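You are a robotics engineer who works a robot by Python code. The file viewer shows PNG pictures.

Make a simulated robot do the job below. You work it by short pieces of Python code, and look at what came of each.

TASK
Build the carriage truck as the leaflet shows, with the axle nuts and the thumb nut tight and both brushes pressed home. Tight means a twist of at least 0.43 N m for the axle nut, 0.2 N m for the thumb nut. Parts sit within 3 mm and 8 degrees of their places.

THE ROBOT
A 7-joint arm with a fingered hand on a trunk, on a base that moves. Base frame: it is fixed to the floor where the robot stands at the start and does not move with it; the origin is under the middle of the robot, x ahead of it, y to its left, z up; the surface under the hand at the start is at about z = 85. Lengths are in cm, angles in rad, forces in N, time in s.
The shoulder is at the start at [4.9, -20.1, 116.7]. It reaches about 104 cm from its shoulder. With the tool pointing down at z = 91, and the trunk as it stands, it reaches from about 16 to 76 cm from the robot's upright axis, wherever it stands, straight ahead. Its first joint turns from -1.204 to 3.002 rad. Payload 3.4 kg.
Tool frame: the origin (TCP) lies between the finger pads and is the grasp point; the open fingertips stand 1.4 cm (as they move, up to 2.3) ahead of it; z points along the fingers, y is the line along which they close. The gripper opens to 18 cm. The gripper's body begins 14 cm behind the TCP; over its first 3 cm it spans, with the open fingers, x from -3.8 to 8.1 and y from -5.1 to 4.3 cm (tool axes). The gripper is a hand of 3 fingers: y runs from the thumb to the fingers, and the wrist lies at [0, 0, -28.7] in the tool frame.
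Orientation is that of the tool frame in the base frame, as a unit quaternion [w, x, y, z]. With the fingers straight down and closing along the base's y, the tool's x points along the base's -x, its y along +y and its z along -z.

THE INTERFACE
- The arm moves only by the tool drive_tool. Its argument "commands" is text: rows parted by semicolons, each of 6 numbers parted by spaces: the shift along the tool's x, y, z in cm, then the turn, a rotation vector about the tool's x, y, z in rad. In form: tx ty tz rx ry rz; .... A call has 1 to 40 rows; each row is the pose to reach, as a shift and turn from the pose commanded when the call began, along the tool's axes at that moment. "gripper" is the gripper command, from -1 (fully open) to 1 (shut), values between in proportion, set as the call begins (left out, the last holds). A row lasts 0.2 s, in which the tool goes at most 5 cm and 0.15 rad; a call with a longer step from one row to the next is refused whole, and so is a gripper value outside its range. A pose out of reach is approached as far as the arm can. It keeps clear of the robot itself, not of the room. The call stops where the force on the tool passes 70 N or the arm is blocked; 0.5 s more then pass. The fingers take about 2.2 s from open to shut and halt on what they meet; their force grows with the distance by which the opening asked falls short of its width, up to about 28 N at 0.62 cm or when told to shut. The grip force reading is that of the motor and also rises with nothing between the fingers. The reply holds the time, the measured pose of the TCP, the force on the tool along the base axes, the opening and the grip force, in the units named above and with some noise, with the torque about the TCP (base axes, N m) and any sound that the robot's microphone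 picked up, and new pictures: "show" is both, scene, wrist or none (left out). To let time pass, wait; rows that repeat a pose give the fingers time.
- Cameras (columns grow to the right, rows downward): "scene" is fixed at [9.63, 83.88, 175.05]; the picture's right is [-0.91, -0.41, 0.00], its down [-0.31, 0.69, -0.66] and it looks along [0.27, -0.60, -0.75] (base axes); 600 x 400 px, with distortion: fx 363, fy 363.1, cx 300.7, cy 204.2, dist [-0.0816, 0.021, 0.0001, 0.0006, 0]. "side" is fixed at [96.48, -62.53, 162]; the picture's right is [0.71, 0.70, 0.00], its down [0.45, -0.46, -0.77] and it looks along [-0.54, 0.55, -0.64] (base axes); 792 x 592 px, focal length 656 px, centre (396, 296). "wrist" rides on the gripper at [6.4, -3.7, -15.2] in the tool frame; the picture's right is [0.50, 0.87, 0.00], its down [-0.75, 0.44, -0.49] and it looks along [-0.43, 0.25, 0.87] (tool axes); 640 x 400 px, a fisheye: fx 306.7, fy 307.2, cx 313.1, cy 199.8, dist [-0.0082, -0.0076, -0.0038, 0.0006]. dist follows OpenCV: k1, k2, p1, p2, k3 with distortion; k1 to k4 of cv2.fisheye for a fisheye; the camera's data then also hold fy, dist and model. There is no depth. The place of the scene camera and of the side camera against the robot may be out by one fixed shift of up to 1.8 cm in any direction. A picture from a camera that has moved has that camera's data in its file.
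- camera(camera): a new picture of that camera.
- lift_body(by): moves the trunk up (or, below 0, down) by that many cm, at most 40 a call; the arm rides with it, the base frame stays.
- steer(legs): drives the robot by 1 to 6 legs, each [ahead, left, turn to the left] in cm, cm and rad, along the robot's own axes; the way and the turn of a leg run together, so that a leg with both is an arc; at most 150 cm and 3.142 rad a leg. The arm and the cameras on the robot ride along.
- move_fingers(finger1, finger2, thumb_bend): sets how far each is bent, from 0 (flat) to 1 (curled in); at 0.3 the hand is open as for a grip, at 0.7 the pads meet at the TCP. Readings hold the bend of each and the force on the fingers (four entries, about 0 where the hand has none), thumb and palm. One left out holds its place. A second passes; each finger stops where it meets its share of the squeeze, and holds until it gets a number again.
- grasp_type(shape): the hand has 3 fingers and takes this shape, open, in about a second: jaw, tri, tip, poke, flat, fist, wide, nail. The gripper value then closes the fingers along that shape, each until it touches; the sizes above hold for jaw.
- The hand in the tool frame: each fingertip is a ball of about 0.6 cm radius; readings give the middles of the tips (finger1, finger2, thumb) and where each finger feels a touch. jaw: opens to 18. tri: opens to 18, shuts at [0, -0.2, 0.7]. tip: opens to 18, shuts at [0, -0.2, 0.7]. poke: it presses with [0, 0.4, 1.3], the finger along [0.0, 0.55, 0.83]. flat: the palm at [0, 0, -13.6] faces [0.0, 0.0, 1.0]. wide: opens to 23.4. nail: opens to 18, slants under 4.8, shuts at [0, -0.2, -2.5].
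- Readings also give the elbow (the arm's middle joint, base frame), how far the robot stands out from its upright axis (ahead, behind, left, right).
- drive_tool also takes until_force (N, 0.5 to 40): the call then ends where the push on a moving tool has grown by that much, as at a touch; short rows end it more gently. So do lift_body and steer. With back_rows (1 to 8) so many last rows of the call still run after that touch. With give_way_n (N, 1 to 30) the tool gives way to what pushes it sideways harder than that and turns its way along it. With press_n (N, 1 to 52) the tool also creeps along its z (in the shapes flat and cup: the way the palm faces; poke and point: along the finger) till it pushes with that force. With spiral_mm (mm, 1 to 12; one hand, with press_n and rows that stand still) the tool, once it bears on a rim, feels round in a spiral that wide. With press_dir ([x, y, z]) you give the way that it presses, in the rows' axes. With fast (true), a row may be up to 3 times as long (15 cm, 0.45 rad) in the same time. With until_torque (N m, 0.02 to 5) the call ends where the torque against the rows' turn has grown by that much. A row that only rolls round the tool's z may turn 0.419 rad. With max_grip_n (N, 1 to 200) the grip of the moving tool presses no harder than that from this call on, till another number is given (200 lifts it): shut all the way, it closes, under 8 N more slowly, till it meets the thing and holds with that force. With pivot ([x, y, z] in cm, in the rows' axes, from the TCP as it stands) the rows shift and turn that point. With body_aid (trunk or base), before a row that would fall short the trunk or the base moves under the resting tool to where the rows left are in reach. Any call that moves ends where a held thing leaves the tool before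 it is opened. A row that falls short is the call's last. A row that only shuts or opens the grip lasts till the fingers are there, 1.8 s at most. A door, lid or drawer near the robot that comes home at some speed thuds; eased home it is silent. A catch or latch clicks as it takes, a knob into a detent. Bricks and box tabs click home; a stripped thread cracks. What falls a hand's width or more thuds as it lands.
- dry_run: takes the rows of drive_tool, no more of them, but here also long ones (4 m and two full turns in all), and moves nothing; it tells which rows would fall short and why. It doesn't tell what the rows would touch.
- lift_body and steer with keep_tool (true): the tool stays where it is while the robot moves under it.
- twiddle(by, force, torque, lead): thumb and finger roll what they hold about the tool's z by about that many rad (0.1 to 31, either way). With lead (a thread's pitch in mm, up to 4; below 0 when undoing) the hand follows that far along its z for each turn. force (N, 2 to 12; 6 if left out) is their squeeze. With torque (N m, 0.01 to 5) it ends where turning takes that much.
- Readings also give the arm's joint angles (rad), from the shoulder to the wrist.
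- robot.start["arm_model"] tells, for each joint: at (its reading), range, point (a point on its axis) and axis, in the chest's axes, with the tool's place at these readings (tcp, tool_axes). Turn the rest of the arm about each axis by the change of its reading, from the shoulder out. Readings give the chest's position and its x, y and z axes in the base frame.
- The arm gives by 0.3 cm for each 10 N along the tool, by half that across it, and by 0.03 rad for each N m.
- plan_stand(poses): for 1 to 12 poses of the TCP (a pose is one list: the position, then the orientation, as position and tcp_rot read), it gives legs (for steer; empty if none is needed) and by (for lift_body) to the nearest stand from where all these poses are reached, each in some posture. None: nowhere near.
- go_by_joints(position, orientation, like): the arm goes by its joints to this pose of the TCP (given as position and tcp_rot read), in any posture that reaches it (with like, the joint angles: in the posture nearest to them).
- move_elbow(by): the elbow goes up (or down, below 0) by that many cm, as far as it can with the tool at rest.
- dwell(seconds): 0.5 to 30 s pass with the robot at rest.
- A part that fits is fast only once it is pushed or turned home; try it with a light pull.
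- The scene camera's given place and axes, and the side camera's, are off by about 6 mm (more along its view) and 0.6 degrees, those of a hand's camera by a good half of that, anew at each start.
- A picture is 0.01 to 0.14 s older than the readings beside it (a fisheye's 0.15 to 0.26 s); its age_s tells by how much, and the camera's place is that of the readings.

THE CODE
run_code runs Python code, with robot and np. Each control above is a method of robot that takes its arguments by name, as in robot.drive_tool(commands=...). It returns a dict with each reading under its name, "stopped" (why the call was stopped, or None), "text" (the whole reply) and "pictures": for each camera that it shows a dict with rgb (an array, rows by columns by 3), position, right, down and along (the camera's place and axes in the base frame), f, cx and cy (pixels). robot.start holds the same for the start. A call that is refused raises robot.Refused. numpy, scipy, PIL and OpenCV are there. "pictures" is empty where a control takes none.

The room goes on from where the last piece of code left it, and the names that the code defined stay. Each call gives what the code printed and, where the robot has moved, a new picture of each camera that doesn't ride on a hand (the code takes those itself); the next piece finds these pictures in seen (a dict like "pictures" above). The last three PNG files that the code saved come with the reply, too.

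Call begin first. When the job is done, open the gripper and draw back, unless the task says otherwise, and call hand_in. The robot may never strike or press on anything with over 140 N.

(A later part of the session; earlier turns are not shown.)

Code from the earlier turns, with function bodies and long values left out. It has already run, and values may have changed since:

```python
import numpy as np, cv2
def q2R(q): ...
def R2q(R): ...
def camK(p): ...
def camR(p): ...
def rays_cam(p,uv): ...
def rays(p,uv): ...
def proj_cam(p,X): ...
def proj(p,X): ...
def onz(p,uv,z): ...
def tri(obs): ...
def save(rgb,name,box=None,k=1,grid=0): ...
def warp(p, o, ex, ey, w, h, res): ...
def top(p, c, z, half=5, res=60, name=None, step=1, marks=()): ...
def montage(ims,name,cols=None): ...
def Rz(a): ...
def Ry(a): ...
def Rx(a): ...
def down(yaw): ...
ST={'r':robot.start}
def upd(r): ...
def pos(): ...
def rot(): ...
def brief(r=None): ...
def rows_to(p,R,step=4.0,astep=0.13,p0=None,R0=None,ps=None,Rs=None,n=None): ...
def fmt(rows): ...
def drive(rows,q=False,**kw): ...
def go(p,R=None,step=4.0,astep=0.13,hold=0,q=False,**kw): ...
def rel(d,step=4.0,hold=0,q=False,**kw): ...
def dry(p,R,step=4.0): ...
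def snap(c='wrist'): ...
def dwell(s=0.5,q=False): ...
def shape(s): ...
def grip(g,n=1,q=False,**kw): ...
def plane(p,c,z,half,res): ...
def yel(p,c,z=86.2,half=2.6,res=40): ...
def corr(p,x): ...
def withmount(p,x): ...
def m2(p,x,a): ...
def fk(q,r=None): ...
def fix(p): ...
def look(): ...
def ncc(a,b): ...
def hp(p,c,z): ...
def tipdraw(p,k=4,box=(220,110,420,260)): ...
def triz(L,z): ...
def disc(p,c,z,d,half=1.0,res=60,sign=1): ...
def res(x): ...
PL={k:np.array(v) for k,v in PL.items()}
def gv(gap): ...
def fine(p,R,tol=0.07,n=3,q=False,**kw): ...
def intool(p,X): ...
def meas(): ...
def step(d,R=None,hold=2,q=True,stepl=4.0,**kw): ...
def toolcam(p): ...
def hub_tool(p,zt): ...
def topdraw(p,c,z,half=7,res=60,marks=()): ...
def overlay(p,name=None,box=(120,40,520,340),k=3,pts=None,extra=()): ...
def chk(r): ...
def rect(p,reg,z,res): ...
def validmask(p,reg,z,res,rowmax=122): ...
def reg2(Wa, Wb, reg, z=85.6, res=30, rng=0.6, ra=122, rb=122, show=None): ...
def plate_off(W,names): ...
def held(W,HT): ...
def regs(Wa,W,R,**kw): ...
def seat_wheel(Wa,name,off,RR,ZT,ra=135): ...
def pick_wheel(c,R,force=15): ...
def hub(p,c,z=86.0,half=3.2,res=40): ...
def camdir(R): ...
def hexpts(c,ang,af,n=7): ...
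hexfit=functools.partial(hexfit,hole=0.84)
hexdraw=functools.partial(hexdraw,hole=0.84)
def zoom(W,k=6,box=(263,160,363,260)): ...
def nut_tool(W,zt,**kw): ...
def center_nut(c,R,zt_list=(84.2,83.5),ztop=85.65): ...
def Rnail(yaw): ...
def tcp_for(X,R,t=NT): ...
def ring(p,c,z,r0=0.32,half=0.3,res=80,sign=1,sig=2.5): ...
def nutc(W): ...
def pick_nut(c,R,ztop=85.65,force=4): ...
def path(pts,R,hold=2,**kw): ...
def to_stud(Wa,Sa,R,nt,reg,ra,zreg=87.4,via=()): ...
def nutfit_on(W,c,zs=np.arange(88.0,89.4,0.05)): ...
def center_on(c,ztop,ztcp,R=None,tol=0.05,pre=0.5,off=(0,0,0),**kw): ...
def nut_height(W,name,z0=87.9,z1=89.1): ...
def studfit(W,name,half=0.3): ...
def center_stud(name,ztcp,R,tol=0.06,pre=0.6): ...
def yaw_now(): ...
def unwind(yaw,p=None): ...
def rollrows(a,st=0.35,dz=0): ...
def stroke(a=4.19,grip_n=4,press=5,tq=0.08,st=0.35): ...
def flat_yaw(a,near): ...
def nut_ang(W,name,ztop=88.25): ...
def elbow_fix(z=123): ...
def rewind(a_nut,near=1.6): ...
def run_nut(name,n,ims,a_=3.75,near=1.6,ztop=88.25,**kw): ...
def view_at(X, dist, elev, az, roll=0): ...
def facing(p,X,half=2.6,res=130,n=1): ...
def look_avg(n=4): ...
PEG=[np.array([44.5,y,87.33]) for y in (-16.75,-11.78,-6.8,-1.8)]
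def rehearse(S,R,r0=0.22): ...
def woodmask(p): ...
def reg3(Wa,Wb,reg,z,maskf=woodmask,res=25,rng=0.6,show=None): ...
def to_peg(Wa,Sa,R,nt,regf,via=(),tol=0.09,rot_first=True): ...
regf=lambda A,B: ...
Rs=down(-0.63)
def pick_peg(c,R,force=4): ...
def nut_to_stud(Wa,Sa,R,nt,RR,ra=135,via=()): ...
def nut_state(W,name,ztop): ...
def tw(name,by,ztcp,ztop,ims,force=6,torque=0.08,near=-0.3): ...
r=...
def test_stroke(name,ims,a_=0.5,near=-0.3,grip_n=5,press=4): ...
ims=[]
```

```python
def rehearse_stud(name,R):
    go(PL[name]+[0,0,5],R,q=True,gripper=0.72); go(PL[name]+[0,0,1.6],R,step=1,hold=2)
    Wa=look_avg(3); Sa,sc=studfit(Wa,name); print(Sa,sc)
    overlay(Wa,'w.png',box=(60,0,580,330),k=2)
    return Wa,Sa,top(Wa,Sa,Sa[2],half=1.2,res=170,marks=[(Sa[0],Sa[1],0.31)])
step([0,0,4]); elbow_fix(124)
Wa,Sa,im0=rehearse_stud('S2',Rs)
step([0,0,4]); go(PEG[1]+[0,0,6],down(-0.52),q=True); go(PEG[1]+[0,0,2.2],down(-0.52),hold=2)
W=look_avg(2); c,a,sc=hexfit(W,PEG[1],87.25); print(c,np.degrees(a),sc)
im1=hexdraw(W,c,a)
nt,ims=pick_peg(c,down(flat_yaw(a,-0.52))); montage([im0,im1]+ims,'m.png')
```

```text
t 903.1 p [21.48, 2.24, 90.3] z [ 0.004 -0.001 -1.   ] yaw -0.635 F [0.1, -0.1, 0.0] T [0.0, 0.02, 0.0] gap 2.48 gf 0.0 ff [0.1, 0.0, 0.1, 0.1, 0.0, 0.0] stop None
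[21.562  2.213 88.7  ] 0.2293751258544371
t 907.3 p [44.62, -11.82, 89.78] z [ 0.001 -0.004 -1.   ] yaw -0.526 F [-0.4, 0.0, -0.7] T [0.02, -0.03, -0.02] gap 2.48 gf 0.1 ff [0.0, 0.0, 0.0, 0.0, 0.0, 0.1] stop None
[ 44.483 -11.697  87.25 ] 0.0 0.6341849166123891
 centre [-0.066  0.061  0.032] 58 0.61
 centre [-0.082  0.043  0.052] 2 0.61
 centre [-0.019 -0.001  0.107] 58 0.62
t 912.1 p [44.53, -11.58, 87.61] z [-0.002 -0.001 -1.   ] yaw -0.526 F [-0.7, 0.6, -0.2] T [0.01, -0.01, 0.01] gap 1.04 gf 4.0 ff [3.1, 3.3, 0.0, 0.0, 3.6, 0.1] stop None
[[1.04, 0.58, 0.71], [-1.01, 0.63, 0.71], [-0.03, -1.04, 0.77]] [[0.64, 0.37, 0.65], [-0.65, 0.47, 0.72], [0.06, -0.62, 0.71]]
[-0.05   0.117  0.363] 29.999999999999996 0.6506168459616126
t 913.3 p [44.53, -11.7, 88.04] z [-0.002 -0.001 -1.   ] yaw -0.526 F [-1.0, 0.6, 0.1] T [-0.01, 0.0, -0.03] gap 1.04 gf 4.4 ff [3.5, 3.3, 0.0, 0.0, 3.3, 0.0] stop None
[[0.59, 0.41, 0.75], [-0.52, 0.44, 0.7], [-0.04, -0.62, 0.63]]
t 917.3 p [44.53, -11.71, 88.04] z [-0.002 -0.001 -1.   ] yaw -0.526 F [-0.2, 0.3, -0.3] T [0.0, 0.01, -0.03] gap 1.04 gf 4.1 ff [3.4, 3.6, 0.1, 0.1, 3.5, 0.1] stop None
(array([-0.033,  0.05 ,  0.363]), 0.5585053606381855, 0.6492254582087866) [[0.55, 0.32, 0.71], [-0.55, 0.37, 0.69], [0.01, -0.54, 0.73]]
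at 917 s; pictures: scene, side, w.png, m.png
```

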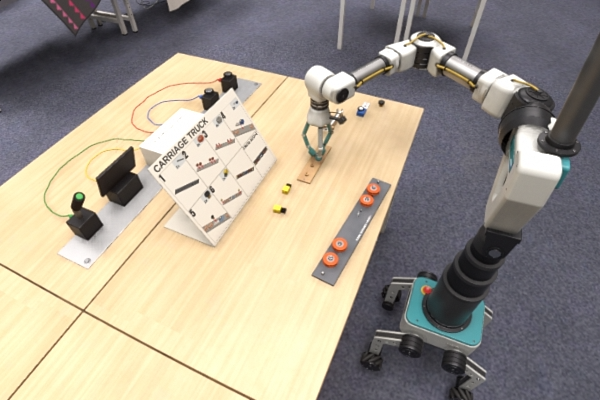

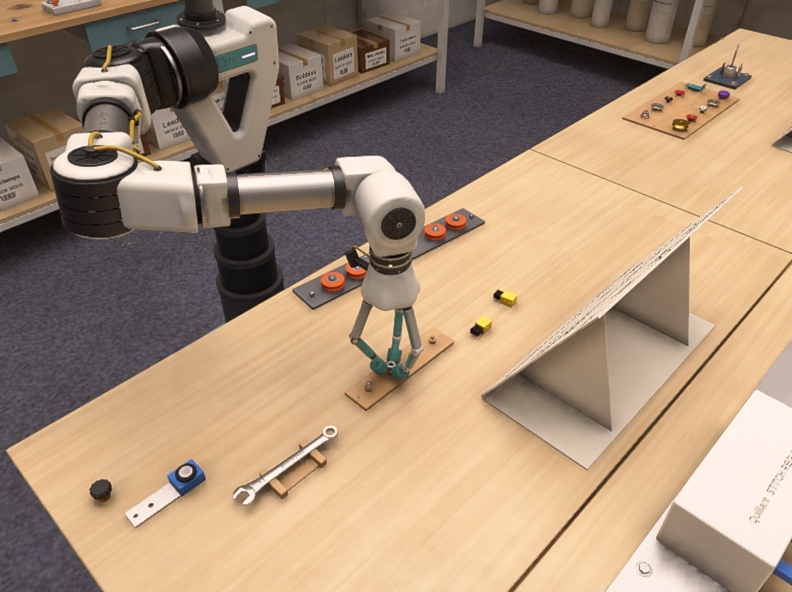

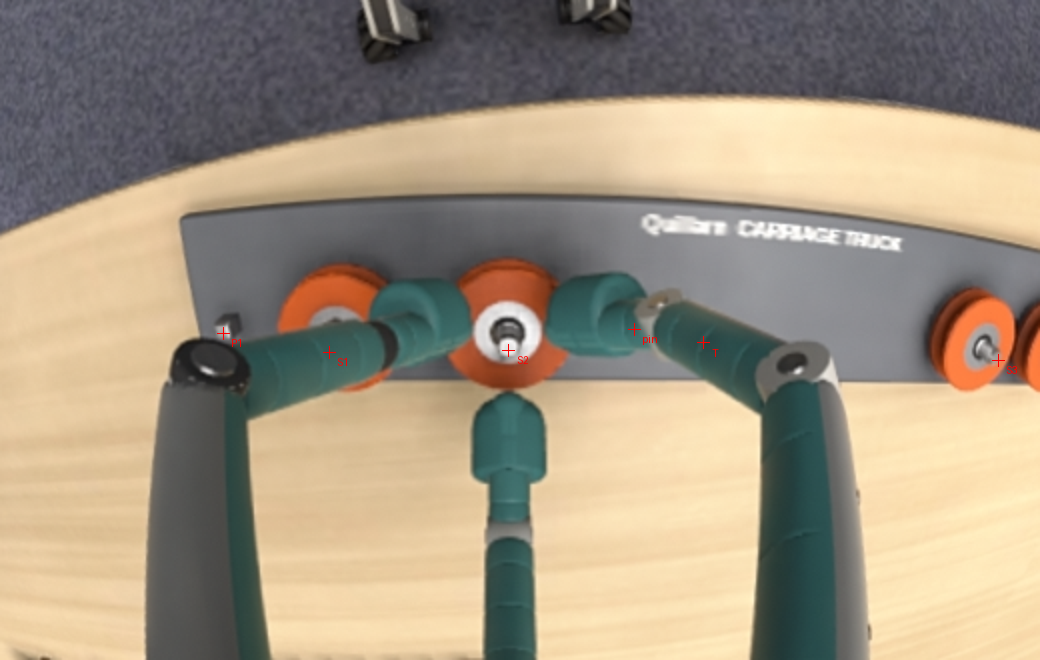

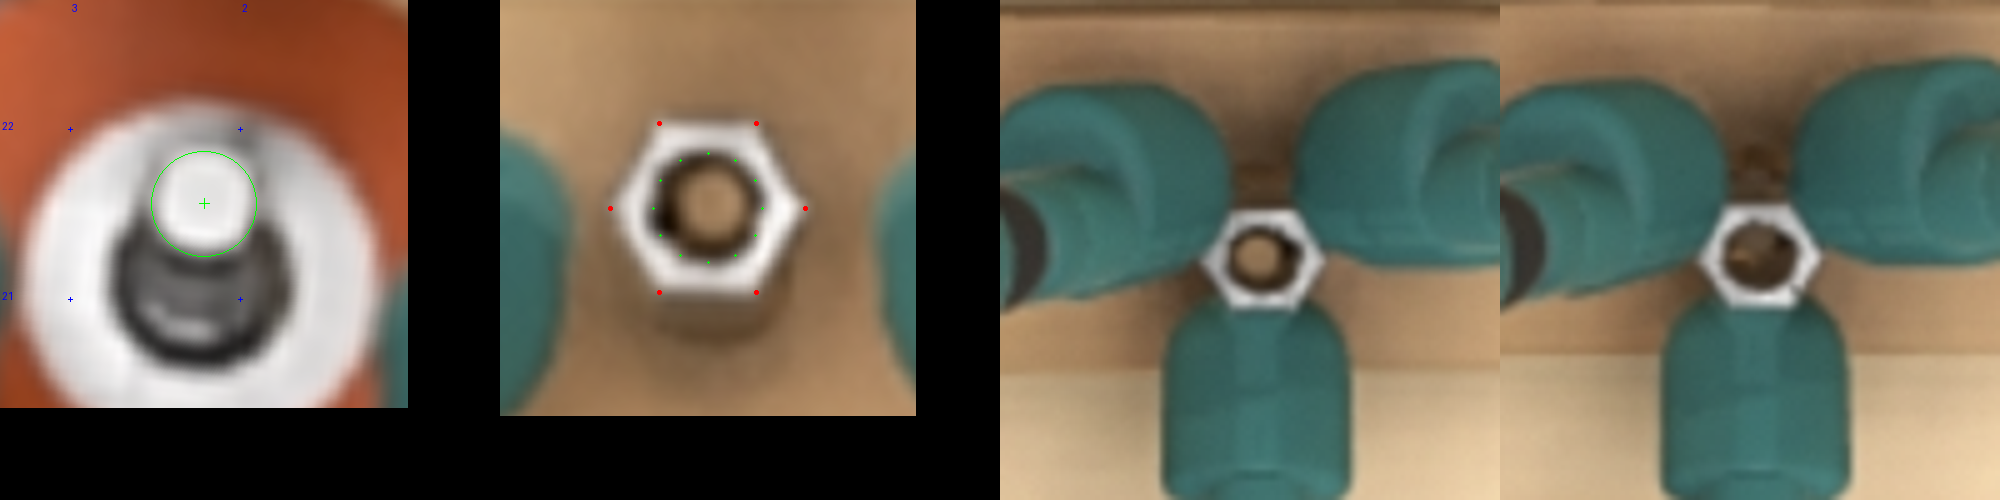

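```python
Sa=Sa+[0.02,0,0]
ims=nut_to_stud(Wa,Sa,Rs,np.array([-0.04,0.07,0.363]),[(15,19.5,-11.7,-7.5),(18,22,6.5,12.5)]); montage(ims,'m.png')
dwell(0.5); print(ST['r']['mean force'])
```

```text
t 922.0 p [21.4, 2.15, 90.28] z [ 0.001  0.004 -1.   ] yaw -0.628 F [-0.4, -1.2, -0.5] T [-0.01, 0.0, 0.02] gap 1.04 gf 4.5 ff [3.7, 3.4, 0.0, 0.1, 3.7, 0.1] stop None
    [([0.005, 0.024], 0.99), ([0.017, 0.146], 0.97)]
err [ 0.067  0.114 -1.2  ] [-0.083  0.05   0.363] 0.63
    [([0.039, 0.062], 0.99), ([0.071, 0.233], 0.97)]
err [ 0.107  0.118 -1.189] [-0.067  0.05   0.363] 0.65
    [([0.104, -0.015], 0.99), ([0.113, 0.067], 0.95)]
err [ 0.018  0.009 -1.107] [-0.067  0.05   0.363] 0.67
t 926.2 p [21.65, 2.34, 88.96] z [ 0.001  0.004 -1.   ] yaw -0.628 F [1.2, -2.8, 0.0] T [-0.05, -0.01, 0.0] gap 1.06 gf 4.2 ff [2.4, 4.0, 0.0, 0.0, 4.3, 0.0] stop stopped in row 13: the force on the tool changed by as much as was asked; the commanded pose now lies on the row's line, as far along as the tool got
nut top [21.661  2.352 88.598] [[0.52, 0.3, 0.74], [-0.65, 0.36, 0.61], [-0.02, -0.73, 0.72]]
t 926.7 p [21.65, 2.34, 88.96] z [ 0.001  0.004 -1.   ] yaw -0.628 F [1.1, -2.8, -0.6] T [-0.01, 0.02, -0.02] gap 1.07 gf 4.3 ff [2.4, 4.1, 0.0, 0.0, 4.3, 0.0] stop None
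[1.08, -2.21, -0.03]
at 927 s; pictures: scene, side, m.png
```

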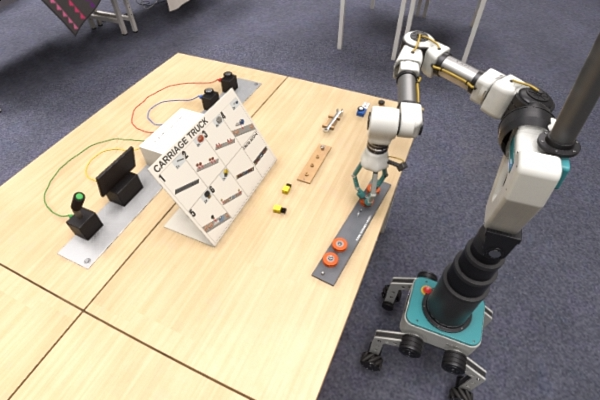

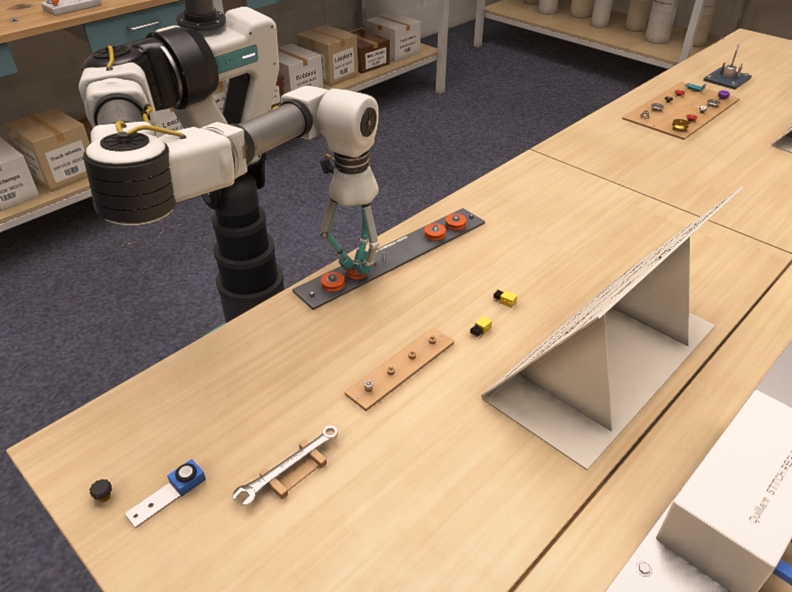

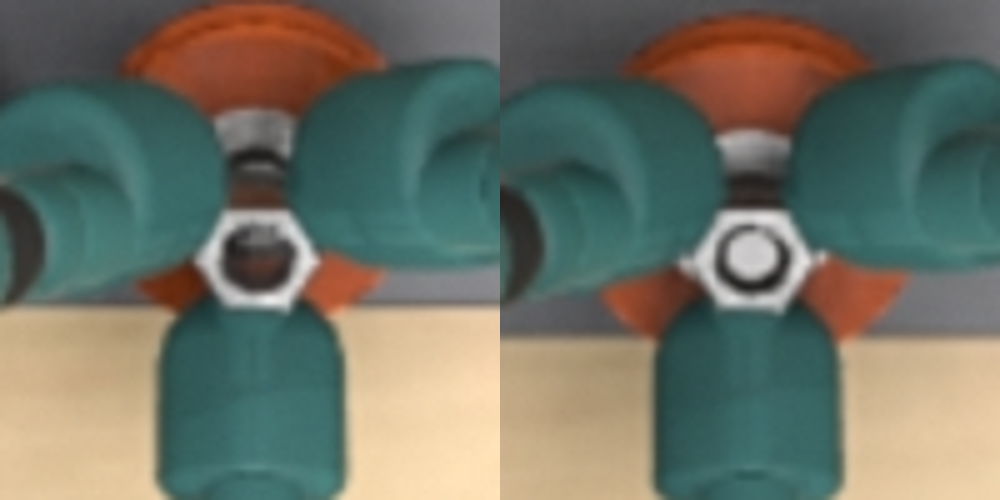

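```python
def relax(n=3,k=0.04,tol=0.7):
    for i in range(n):
        F=np.array(dwell(0.6,q=True)['mean force']); print(' F',F)
        if np.hypot(*F[:2])<tol: break
        d=F*k; d[2]=0; step(d)
relax()
r=drive([np.zeros(6)]*3,press_n=1.5)
r=upd(robot.twiddle(by=12.6,force=5,lead=1.25,torque=0.1)); print(r['text'])
grip(0.7,q=True); step([0,0,0.3]); W=look(); c,z,a,X=nut_state(W,'S2',88.6); print(z,np.degrees(a))
ims=[hexdraw(W,X,a,half=1.5,res=140)]
r=tw('S2',6.8,89.08,88.5,ims)
montage(ims,'m.png')
```

```text
F [ 0.69 -2.3  -0.42]
 F [-1.49 -0.44 -2.01]
 F [ 0.84 -1.38 -1.39]
t 932.3 p [21.75, 2.28, 88.87] z [-0.001  0.003 -1.   ] yaw -0.626 F [-1.5, -2.9, 2.5] T [0.0, -0.03, -0.01] gap 0.97 gf 4.2 ff [3.4, 3.7, 0.0, 0.0, 5.6, 0.0] stop None
time: 982.0
position: [21.74, 2.19, 88.94]
tcp_rot: [0.002, 0.322, 0.947, 0.001]
wrist_force: [0.3, -0.6, 1.2]
mean force: [-0.7, 0.1, 1.16]
wrist_torque: [-0.01, 0.05, 0.0]
finger_gap: 1.61
finger_force: 0.0
shape: tip
bend: [0.66, 0.66, 0.67]
finger forces: [0.1, 0.2, 0.1, 0.0, 1.0, 0.0]
fingertips: [[1.37, 0.79, 0.69], [-1.18, 0.68, 0.69], [-0.05, -1.4, 0.69]]
touch: [-, -, [0.07, -1.56, 1.49]]
joint angles: [1.405, 0.517, -1.372, 2.353, 1.466, -1.777, 0.894]
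elbow: [20.18, -33.82, 111.02]
trunk travel left (down, up): [-29.6, 24.6]
robot x, y, heading: [-18.77, 2.07, 0.009]
stands out: [47.1, 28.5, 26.3, 43.8]
chest position: [-15.91, 2.12, 118.9]
chest axes: [[0.9968, 0.0067, -0.0794], [-0.0065, 1.0, 0.003], [0.0794, -0.0025, 0.9968]]
fingers rolled: 12.601
strokes: 6
88.6704356356759 58.00000000000001
 centre [ 0.043  0.015 -0.059] 0.29
rolled 6.807 4 None [21.65, 2.15, 88.81] [20.6, -33.77, 114.26] None strokes: 4
== top 88.68 -> 88.61 angle 0 28 lag -2
at 1018 s; pictures: scene, side, m.png
```

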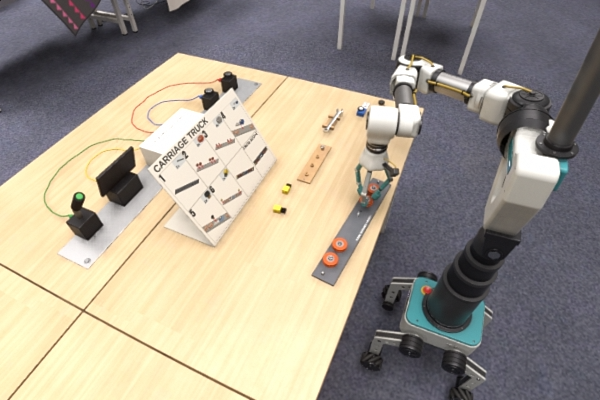

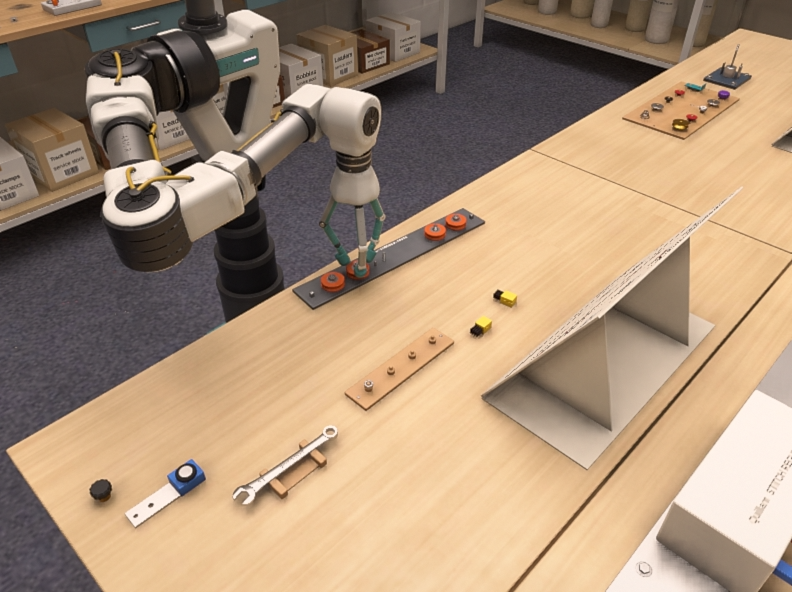

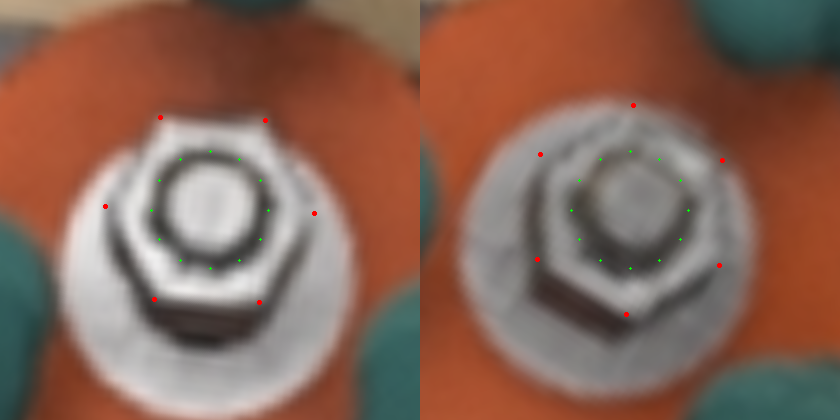

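```python
ims=[]; r=tw('S2',6.8,89.0,88.45,ims)
if not r['stopped']: r=tw('S2',3.6,88.98,88.35,ims)
test_stroke('S2',ims)
montage(ims,'m.png')
```

```text
centre [-0.021 -0.004 -0.119] 0.25
rolled 2.443 2 the grip shut on nothing [21.66, 2.07, 89.59] [20.73, -34.28, 119.12] None stopped: the grip shut on nothing
== top 88.63 -> 88.49 angle 34 10 lag -4
 centre [ 0.007 -0.073 -0.018] 0.24
 centre [ 0.063 -0.035 -0.02 ] 0.25
 centre [ 0.003 -0.035  0.008] 0.26
t 1049.4 p [21.59, 2.21, 89.11] z [-0.    -0.002 -1.   ] yaw -0.281 F [-0.8, 0.4, 0.3] T [0.02, -0.01, 0.01] gap 1.14 gf 4.8 ff [4.1, 4.0, 0.1, 0.0, 4.4, 0.1] stop None
[[0.48, 0.28, 0.73], [-0.59, 0.45, 0.8], [0.0, -0.62, 0.82]]
t 1051.1 p [21.69, 2.32, 88.97] z [-0.    -0.006 -1.   ] yaw -0.777 F [-0.9, -0.2, 3.9] T [0.01, 0.0, 0.0] gap 1.19 gf 4.7 ff [4.9, 4.5, 0.0, 0.1, 4.9, 0.0] stop None
[[0.49, 0.43, 0.69], [-0.58, 0.42, 0.77], [0.01, -0.71, 0.64]]
angle 14 48
at 1054 s; pictures: scene, side, m.png
```

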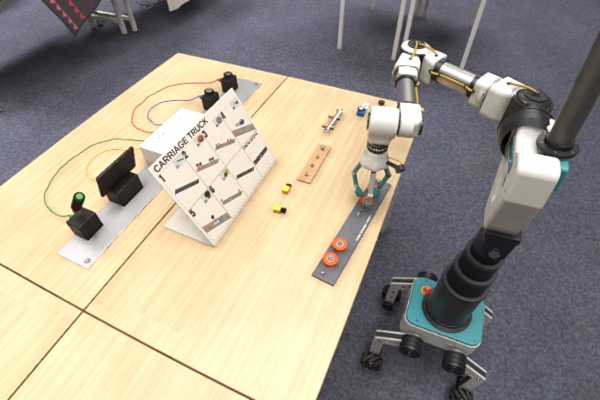

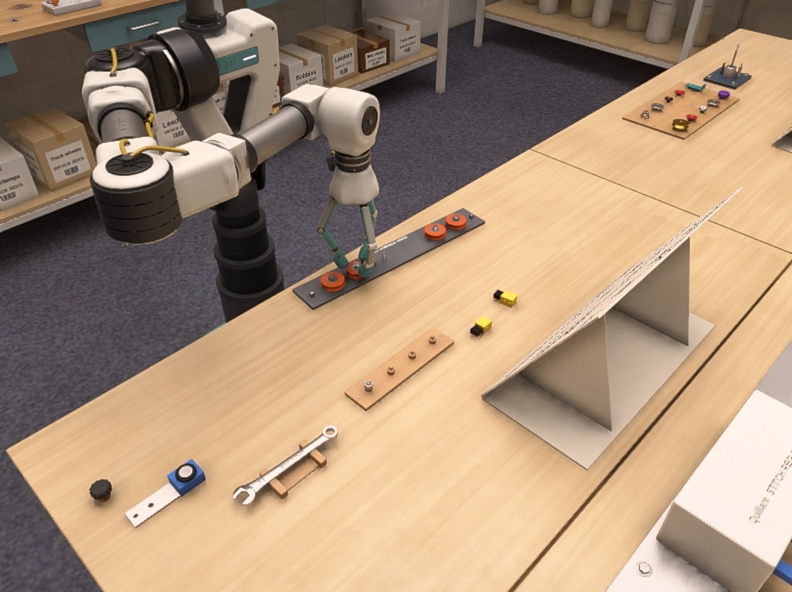

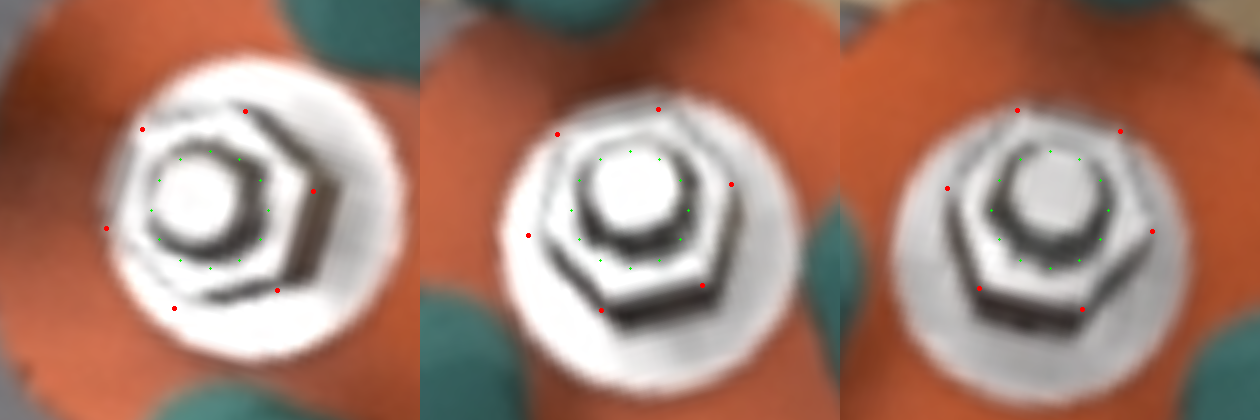

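```python
def pstroke(name,ims,a_=2.6,near=0.7,grip_n=5,press=4,tq=0.1):
    grip(0.72,q=True); elbow_fix(123)
    W=look(); c,z,a,X=nut_state(W,name,88.35); yw=rewind(a,near)
    W,c=center_stud(name,89.15,down(yw),pre=0); W=look_avg(2); c,z0,a0,X=nut_state(W,name,88.35); y0=yaw_now()
    step([0,0,-0.6],stepl=0.06,until_force=1.2); step([0,0,0.06])
    r=drive([np.zeros(6)]*6,gripper=1,max_grip_n=grip_n,q=True); f0=r['finger forces']
    r=drive(rollrows(a_,0.2),press_n=press,until_torque=tq); dy=(y0-yaw_now())%(2*np.pi)
    grip(0.68,q=True); step([0,0,0.4])
    W=look_avg(2); c,z,a,X=nut_state(W,name,88.35); ims.append(hexdraw(W,X,a,half=1.5,res=140))
    lag=(np.degrees(a-a0+dy)+30)%60-30
    print('== angle',round(np.degrees(a0)),round(np.degrees(a)),'turned',round(np.degrees(dy)),'lag',round(lag),'top',round(z,2),f0)
    return r['stopped'] is None and abs(lag)<10
ims=[]
for i in range(4):
    if not pstroke('S2',ims): break
montage(ims,'m.png')
```

```text
centre [-0.053 -0.043  0.082] 0.24
 centre [ 0.018 -0.084  0.051] 0.24
 centre [ 0.025 -0.018  0.051] 0.24
t 1066.0 p [21.59, 2.11, 89.03] z [ 0.004 -0.003 -1.   ] yaw -2.22 F [-0.7, 1.4, 3.6] T [0.0, 0.04, -0.01] gap 0.73 gf 4.9 ff [6.1, 7.8, 0.0, 0.0, 8.8, 0.0] stop None
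== angle 50 26 turned 149 lag 5 top 88.53 [4.1, 5.3, 0.0, 0.0, 6.2, 0.1]
 centre [-0.045 -0.023 -0.024] 0.23
t 1083.2 p [21.68, 2.03, 88.86] z [-0.001 -0.004 -1.   ] yaw -1.521 F [-3.4, -0.8, 3.5] T [-0.01, -0.01, 0.08] gap 1.09 gf 5.4 ff [6.5, 5.4, 0.1, 0.0, 6.0, 0.1] stop None
== angle 22 14 turned 149 lag 21 top 88.14 [4.2, 5.0, 0.0, 0.0, 4.8, 0.0]
at 1086 s; pictures: scene, side, m.png
```

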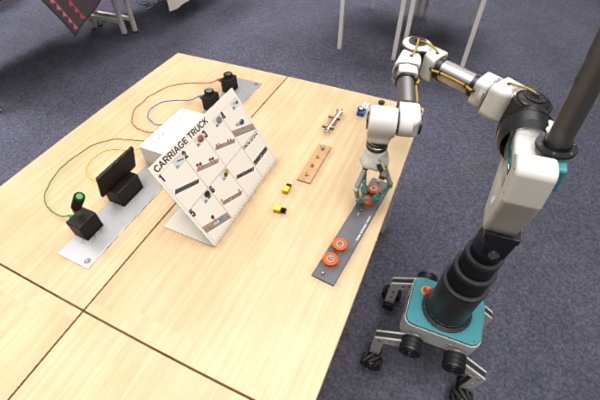

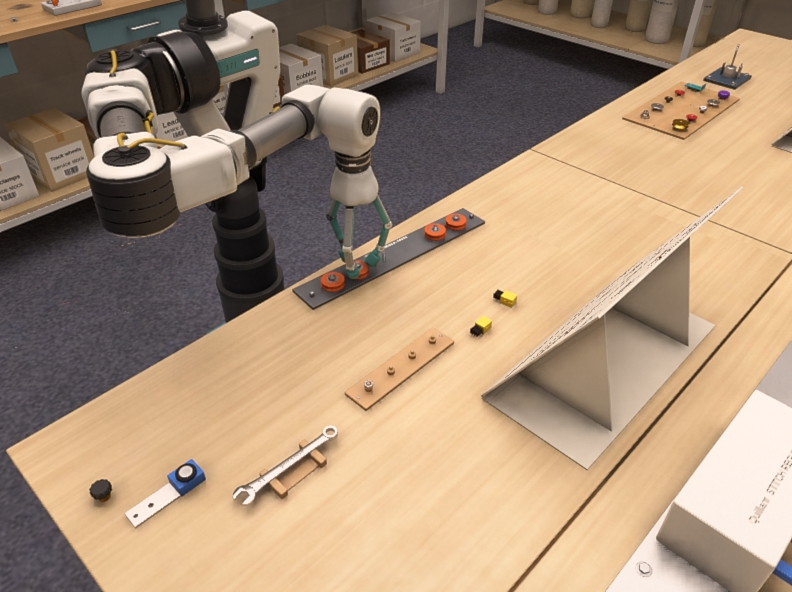

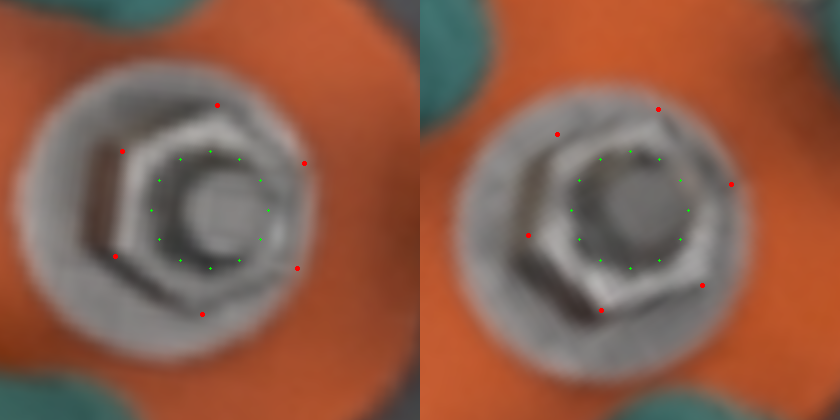

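```python
step([0,0,4]); unwind(-0.63); elbow_fix(124)
Wa,Sa,im0=rehearse_stud('S3',Rs)
step([0,0,4]); go(PEG[0]+[0,0,6],down(0.0),q=True); go(PEG[0]+[0,0,2.2],down(0.0),hold=2)
W=look_avg(2); c,a,sc=hexfit(W,PEG[0],87.25); print(c,np.degrees(a),sc)
im1=hexdraw(W,c,a)
nt,ims=pick_peg(c,down(flat_yaw(a,0.0))); montage([im0,im1]+ims,'m.png')
```

```text
t 1089.3 p [21.83, 2.25, 93.17] z [-0.008  0.001 -1.   ] yaw -0.635 F [-0.5, -0.3, 0.0] T [-0.01, 0.01, 0.01] gap 2.94 gf 0.0 ff [0.0, 0.0, 0.1, 0.0, 0.0, 0.1] stop None
[1.742, 0.536, -1.524, 2.342, 1.693, -1.587, 0.88] [20.48, -34.53, 121.2]
t 1092.5 p [23.8, 22.28, 90.45] z [-0.001  0.004 -1.   ] yaw -0.628 F [0.9, 0.4, 0.0] T [-0.01, 0.01, 0.0] gap 2.59 gf 0.0 ff [0.1, 0.1, 0.0, 0.0, 0.0, 0.1] stop None
[23.75 22.15 88.7 ] 0.23233963356450438
t 1097.2 p [44.35, -16.82, 89.45] z [-0.002  0.004 -1.   ] yaw 0.0 F [0.2, -0.4, -0.1] T [-0.03, -0.01, -0.03] gap 2.59 gf 0.0 ff [0.0, 0.1, 0.1, 0.0, 0.0, 0.0] stop None
[ 44.617 -16.75   87.25 ] 34.0 0.6482840067414675
 centre [ 0.037 -0.034 -0.001] 34 0.66
t 1101.0 p [44.58, -16.71, 87.74] z [-0.002 -0.006 -1.   ] yaw 0.068 F [-0.5, 0.1, -0.1] T [0.0, 0.01, -0.01] gap 1.01 gf 4.1 ff [3.7, 3.8, 0.0, 0.0, 3.7, 0.1] stop None
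[[1.03, 0.66, 0.69], [-0.94, 0.5, 0.71], [0.02, -1.22, 0.68]] [[0.59, 0.23, 0.71], [-0.52, 0.3, 0.78], [0.0, -0.71, 0.67]]
[ 0.05  -0.067  0.471] 29.999999999999996 0.673646905752126
t 1102.2 p [44.55, -16.71, 88.26] z [ 0.    -0.004 -1.   ] yaw 0.07 F [-0.5, -0.6, -0.8] T [0.02, -0.02, 0.0] gap 1.01 gf 3.9 ff [3.6, 3.8, 0.0, 0.1, 3.7, 0.0] stop None
[[0.57, 0.31, 0.73], [-0.45, 0.28, 0.72], [0.06, -0.6, 0.71]]
t 1106.2 p [44.55, -16.72, 88.25] z [ 0.    -0.004 -1.   ] yaw 0.07 F [0.6, 0.0, -0.1] T [0.0, -0.01, 0.0] gap 1.01 gf 4.3 ff [3.8, 3.8, 0.0, 0.1, 3.5, 0.0] stop None
(array([ 0.033, -0.1  ,  0.471]), 0.5235987755982988, 0.6530514292620774) [[0.65, 0.35, 0.62], [-0.49, 0.26, 0.68], [0.02, -0.77, 0.7]]
at 1106 s; pictures: scene, side, w.png, m.png
```

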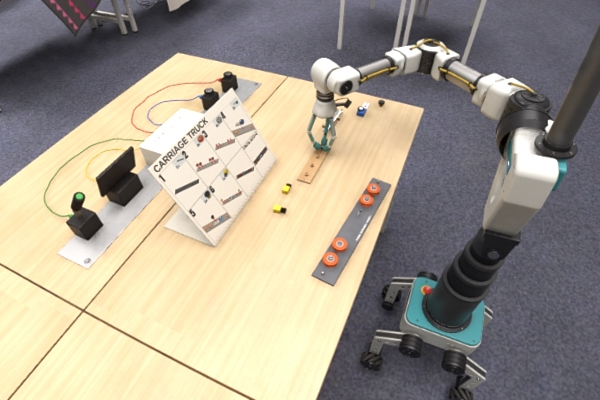

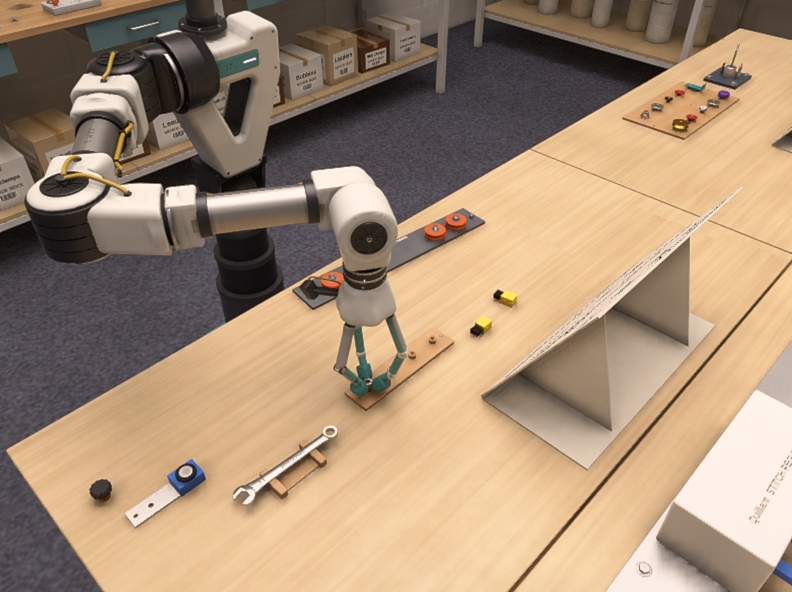

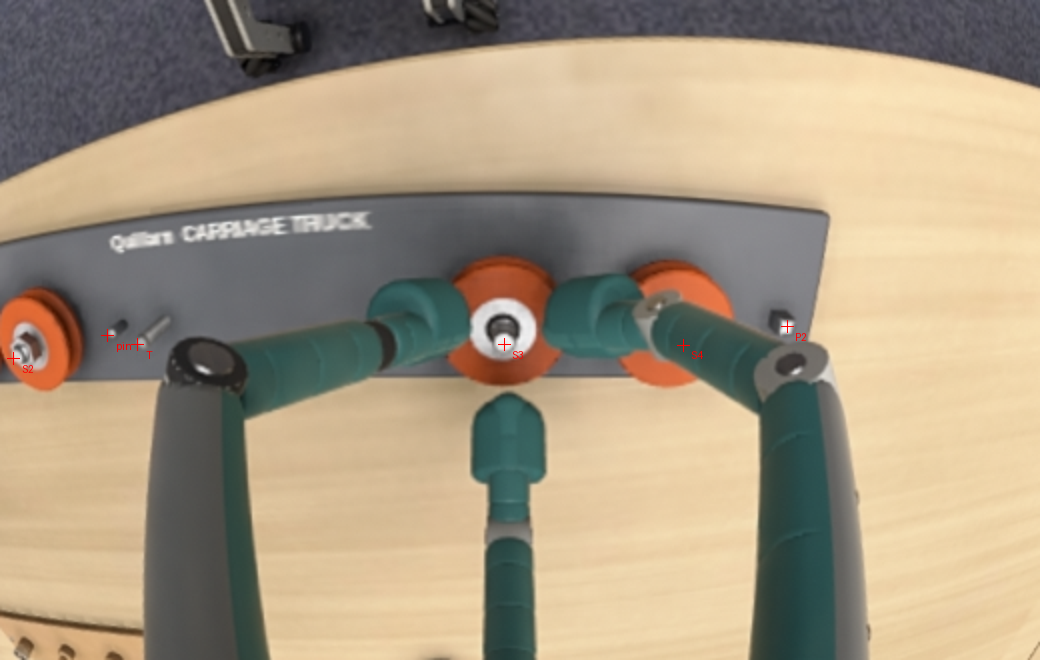

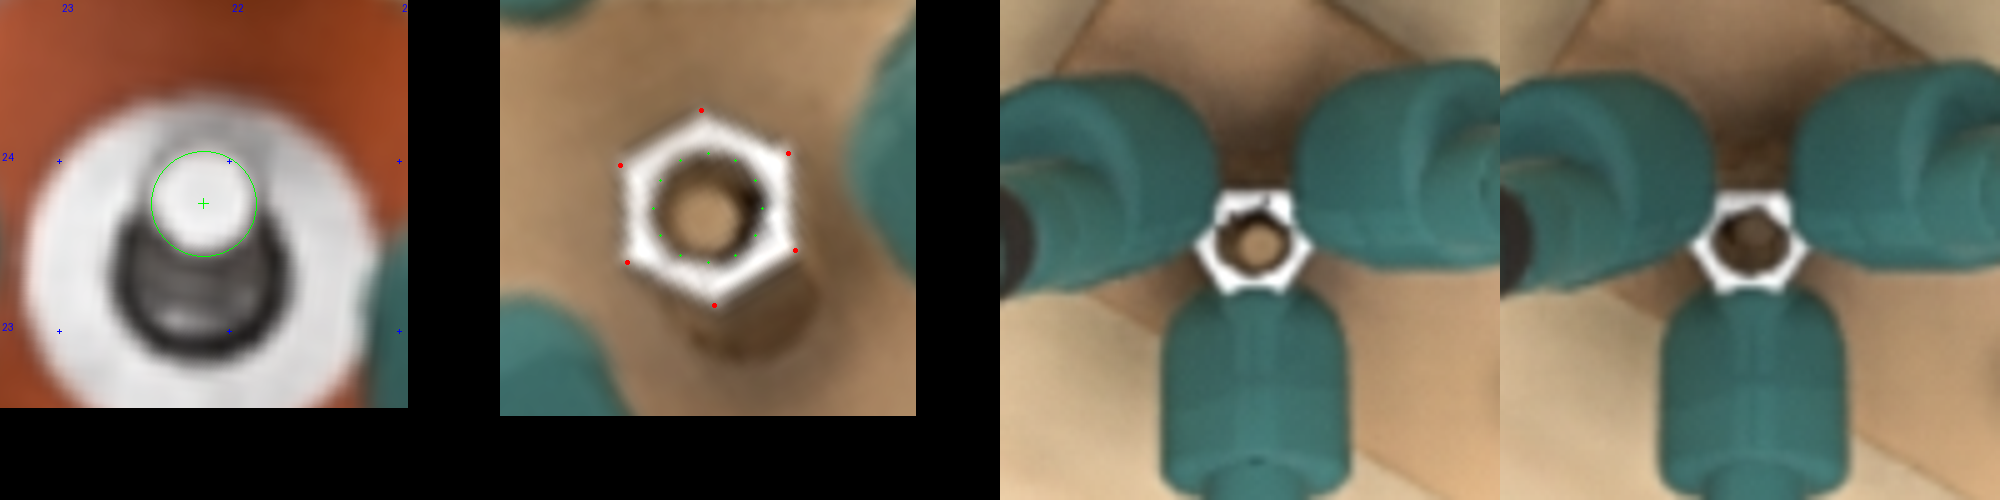

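```python
step([0,0,-0.55],stepl=0.1,until_force=1.5); grip(0.72,q=True)
W,c,a=center_on(c,87.25,87.55,down(0.07),tol=0.06,pre=0)
zt=intool(W,c)[2]
r=drive([np.zeros(6)]*4,gripper=1,max_grip_n=4); print(r['fingertips'],r.get('touch'))
r=step([0,0,0.4],stepl=0.15,until_force=2.5,q=False); print(r.get('touch'))
W=look(); nt,a,sc=nut_tool(W,zt); print(nt,np.degrees(a),sc); ims=[zoom(W,5,(263,130,363,230))]
if nt[2]<0.45 and not r['stopped']:
    Sa=Sa+[0.02,0,0]
    ims+=nut_to_stud(Wa,Sa,Rs,nt,[(19,23.5,32,36.5),(18.5,22.5,12,19)],via=[([36,-10,89.3],2.5)])
    dwell(0.5); print(ST['r']['mean force'])
montage(ims,'m.png')
```

```text
centre [ 0.013 -0.062  0.   ] 34 0.7
 centre [ 0.041 -0.03   0.007] 34 0.7
t 1112.1 p [44.45, -16.68, 87.52] z [ 0.002 -0.004 -1.   ] yaw 0.07 F [1.7, 1.0, 0.6] T [-0.01, 0.01, 0.0] gap 0.98 gf 3.2 ff [2.6, 3.5, 0.1, 0.1, 2.7, 0.0] stop None
[[1.06, 0.62, 0.68], [-0.86, 0.46, 0.83], [0.01, -1.11, 0.75]] [[0.61, 0.37, 0.65], [-0.52, 0.27, 0.88], [0.03, -0.58, 0.7]]
t 1113.3 p [44.67, -16.84, 87.98] z [ 0.    -0.004 -1.   ] yaw 0.068 F [-0.1, -0.3, 1.3] T [0.02, -0.01, -0.02] gap 0.93 gf 3.0 ff [2.9, 2.8, 0.0, 0.0, 2.9, 0.0] stop None
[[0.65, 0.44, 0.68], [-0.58, 0.28, 0.8], [-0.07, -0.61, 0.71]]
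[-0.033  0.067  0.293] 29.999999999999996 0.7191605879005256
t 1120.4 p [23.56, 22.06, 90.1] z [-0.003  0.005 -1.   ] yaw -0.628 F [-0.1, -0.5, 0.7] T [0.0, -0.01, 0.03] gap 0.9 gf 3.0 ff [2.5, 3.0, 0.0, 0.1, 2.8, 0.0] stop None
    [([0.08, 0.029], 0.98), ([0.055, -0.081], 0.91)]
err [ 0.19   0.003 -1.091] [0.    0.1   0.293] 0.71
    [([-0.055, -0.024], 0.98), ([-0.104, -0.15], 0.92)]
err [ 0.007  0.062 -1.177] [-0.033  0.1    0.293] 0.62
    [([-0.093, -0.021], 0.98), ([-0.155, -0.134], 0.98)]
err [-0.063  0.062 -1.168] [-0.05   0.1    0.293] 0.65
    [([-0.089, -0.024], 0.98), ([-0.146, -0.126], 0.98)]
err [ 0.003  0.061 -1.168] [0.    0.067 0.293] 0.69
t 1126.1 p [23.54, 22.02, 89.28] z [-0.003  0.005 -1.   ] yaw -0.628 F [0.1, -0.1, 1.0] T [0.01, 0.02, 0.0] gap 0.91 gf 3.6 ff [3.0, 3.0, 0.0, 0.0, 2.7, 0.0] stop stopped in row 13: the force on the tool changed by as much as was asked; the commanded pose now lies on the row's line, as far along as the tool got
nut top [23.606 22.052 89.035] [[0.65, 0.42, 0.65], [-0.55, 0.42, 0.78], [0.0, -0.58, 0.69]]
t 1126.6 p [23.54, 22.01, 89.29] z [-0.003  0.005 -1.   ] yaw -0.628 F [0.7, 0.4, 0.7] T [0.01, 0.0, 0.0] gap 0.91 gf 2.9 ff [3.0, 2.8, 0.0, 0.0, 2.8, 0.0] stop None
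[0.57, -0.24, 0.13]
at 1127 s; pictures: scene, side, m.png
```

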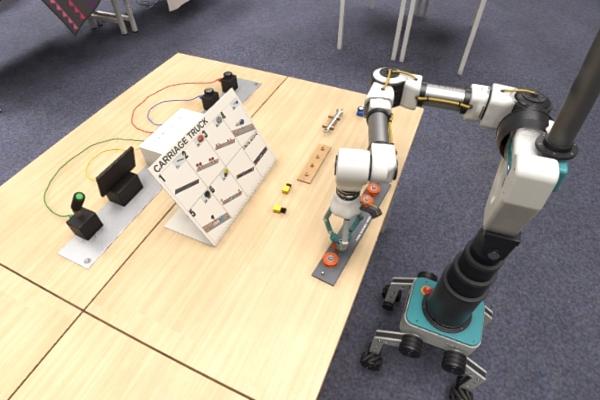

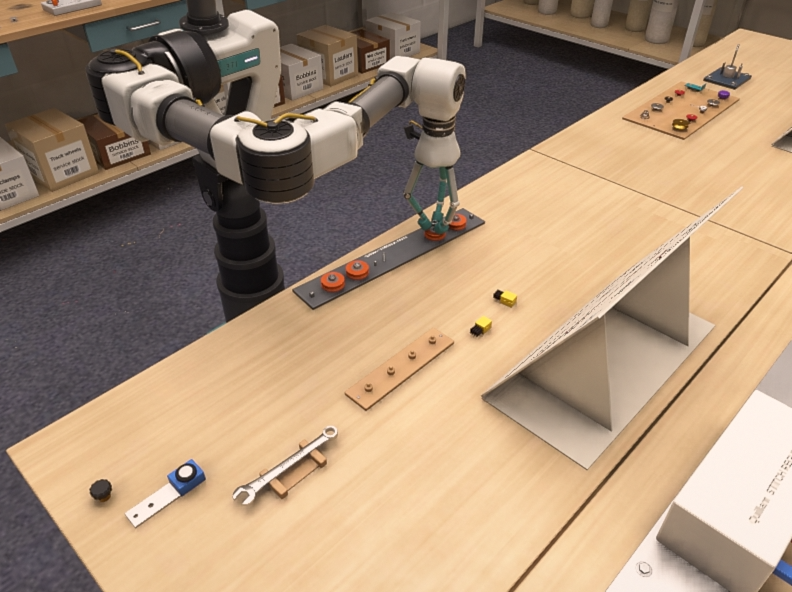

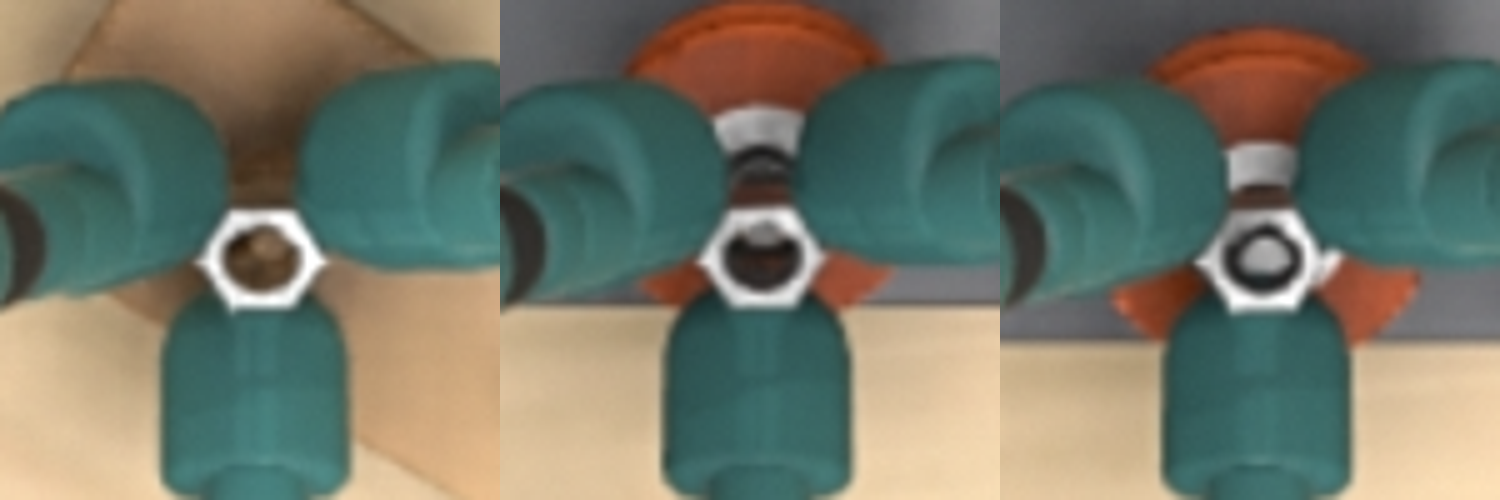

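```python
step([0.06,0.04,0]); r=drive([np.zeros(6)]*5,press_n=1.5)
W=look(); ims=[zoom(W,4,(263,130,363,230))]; print(W['TP']+W['TR']@nt)
r=upd(robot.twiddle(by=12.6,force=5,lead=1.25,torque=0.1)); print(r['fingers rolled'],r['stopped'],r['position'],r['elbow'],r.get('heard'))
grip(0.7,q=True); step([0,0,0.3]); W=look(); c,z,a,X=nut_state(W,'S3',88.6); print(z,np.degrees(a))
ims.append(hexdraw(W,X,a,half=1.5,res=140))
r=tw('S3',6.8,89.05,88.5,ims)
montage(ims,'m.png')
```

```text
t 1128.9 p [23.68, 22.13, 89.24] z [-0.004  0.006 -1.   ] yaw -0.628 F [-0.4, 0.3, 0.8] T [-0.02, 0.02, -0.02] gap 0.91 gf 3.3 ff [3.2, 2.7, 0.0, 0.0, 3.2, 0.0] stop None
[23.715 22.169 88.953]
12.601 None [23.77, 22.09, 89.02] [23.33, -14.02, 108.81] None
88.17491043532824 50.0
 centre [-0.013 -0.048 -0.048] 0.23
rolled 6.807 4 None [23.7, 22.13, 89.08] [24.05, -14.09, 114.22] None strokes: 4
== top 88.64 -> 87.93 angle 58 30 lag 2
at 1215 s; pictures: scene, side, m.png
```

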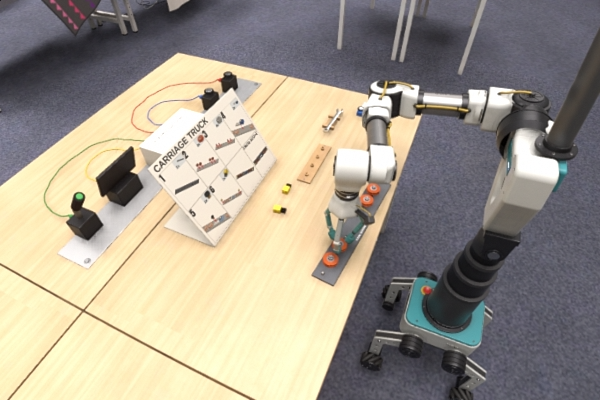

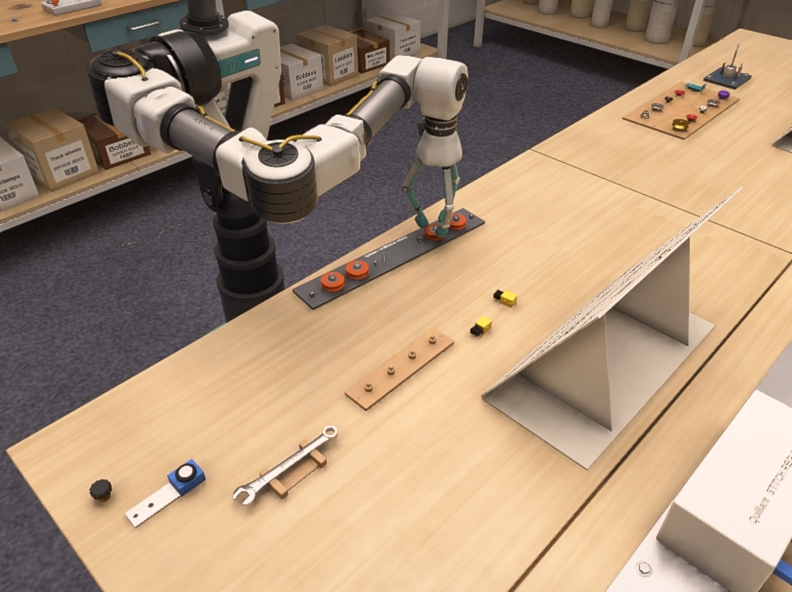

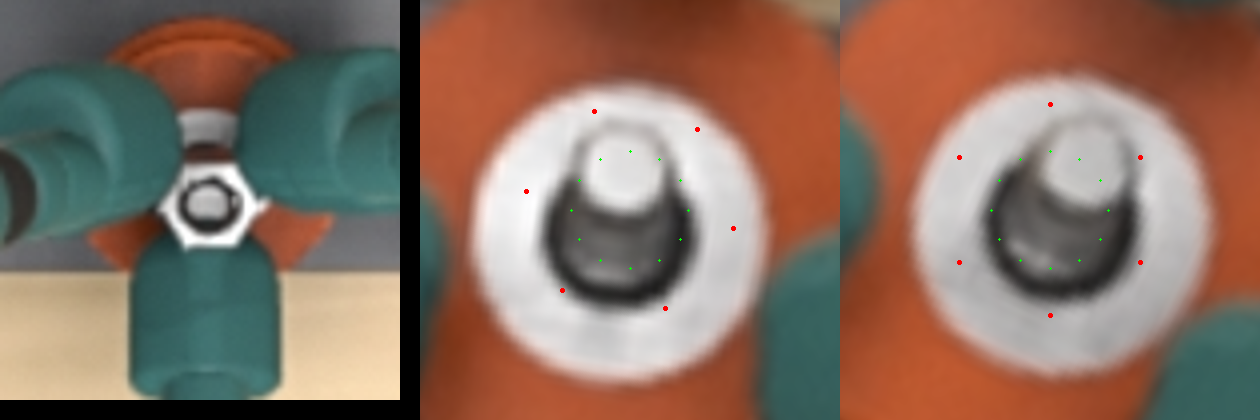

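```python
step([0,0,3],stepl=1.5); elbow_fix(124)
c=onz(seen['side'],(420,239),86)[0]+[-0.9,-0.6,0]; print(c)
go([c[0]+1,c[1],92],down(-0.63),gripper=0.2,hold=2)
W=look_avg(3); overlay(W,'w.png',box=(160,40,480,260),k=4)
W5=W
```

```text
[22.979 17.977 86.   ]
t 1218.7 p [23.77, 18.08, 92.03] z [-0.003 -0.001 -1.   ] yaw -0.628 F [0.3, -0.6, 0.1] T [-0.01, -0.03, 0.04] gap 7.08 gf 0.2 ff [0.0, 0.0, 0.0, 0.0, 0.1, 0.0] stop None
at 1219 s; pictures: scene, side, w.png
```

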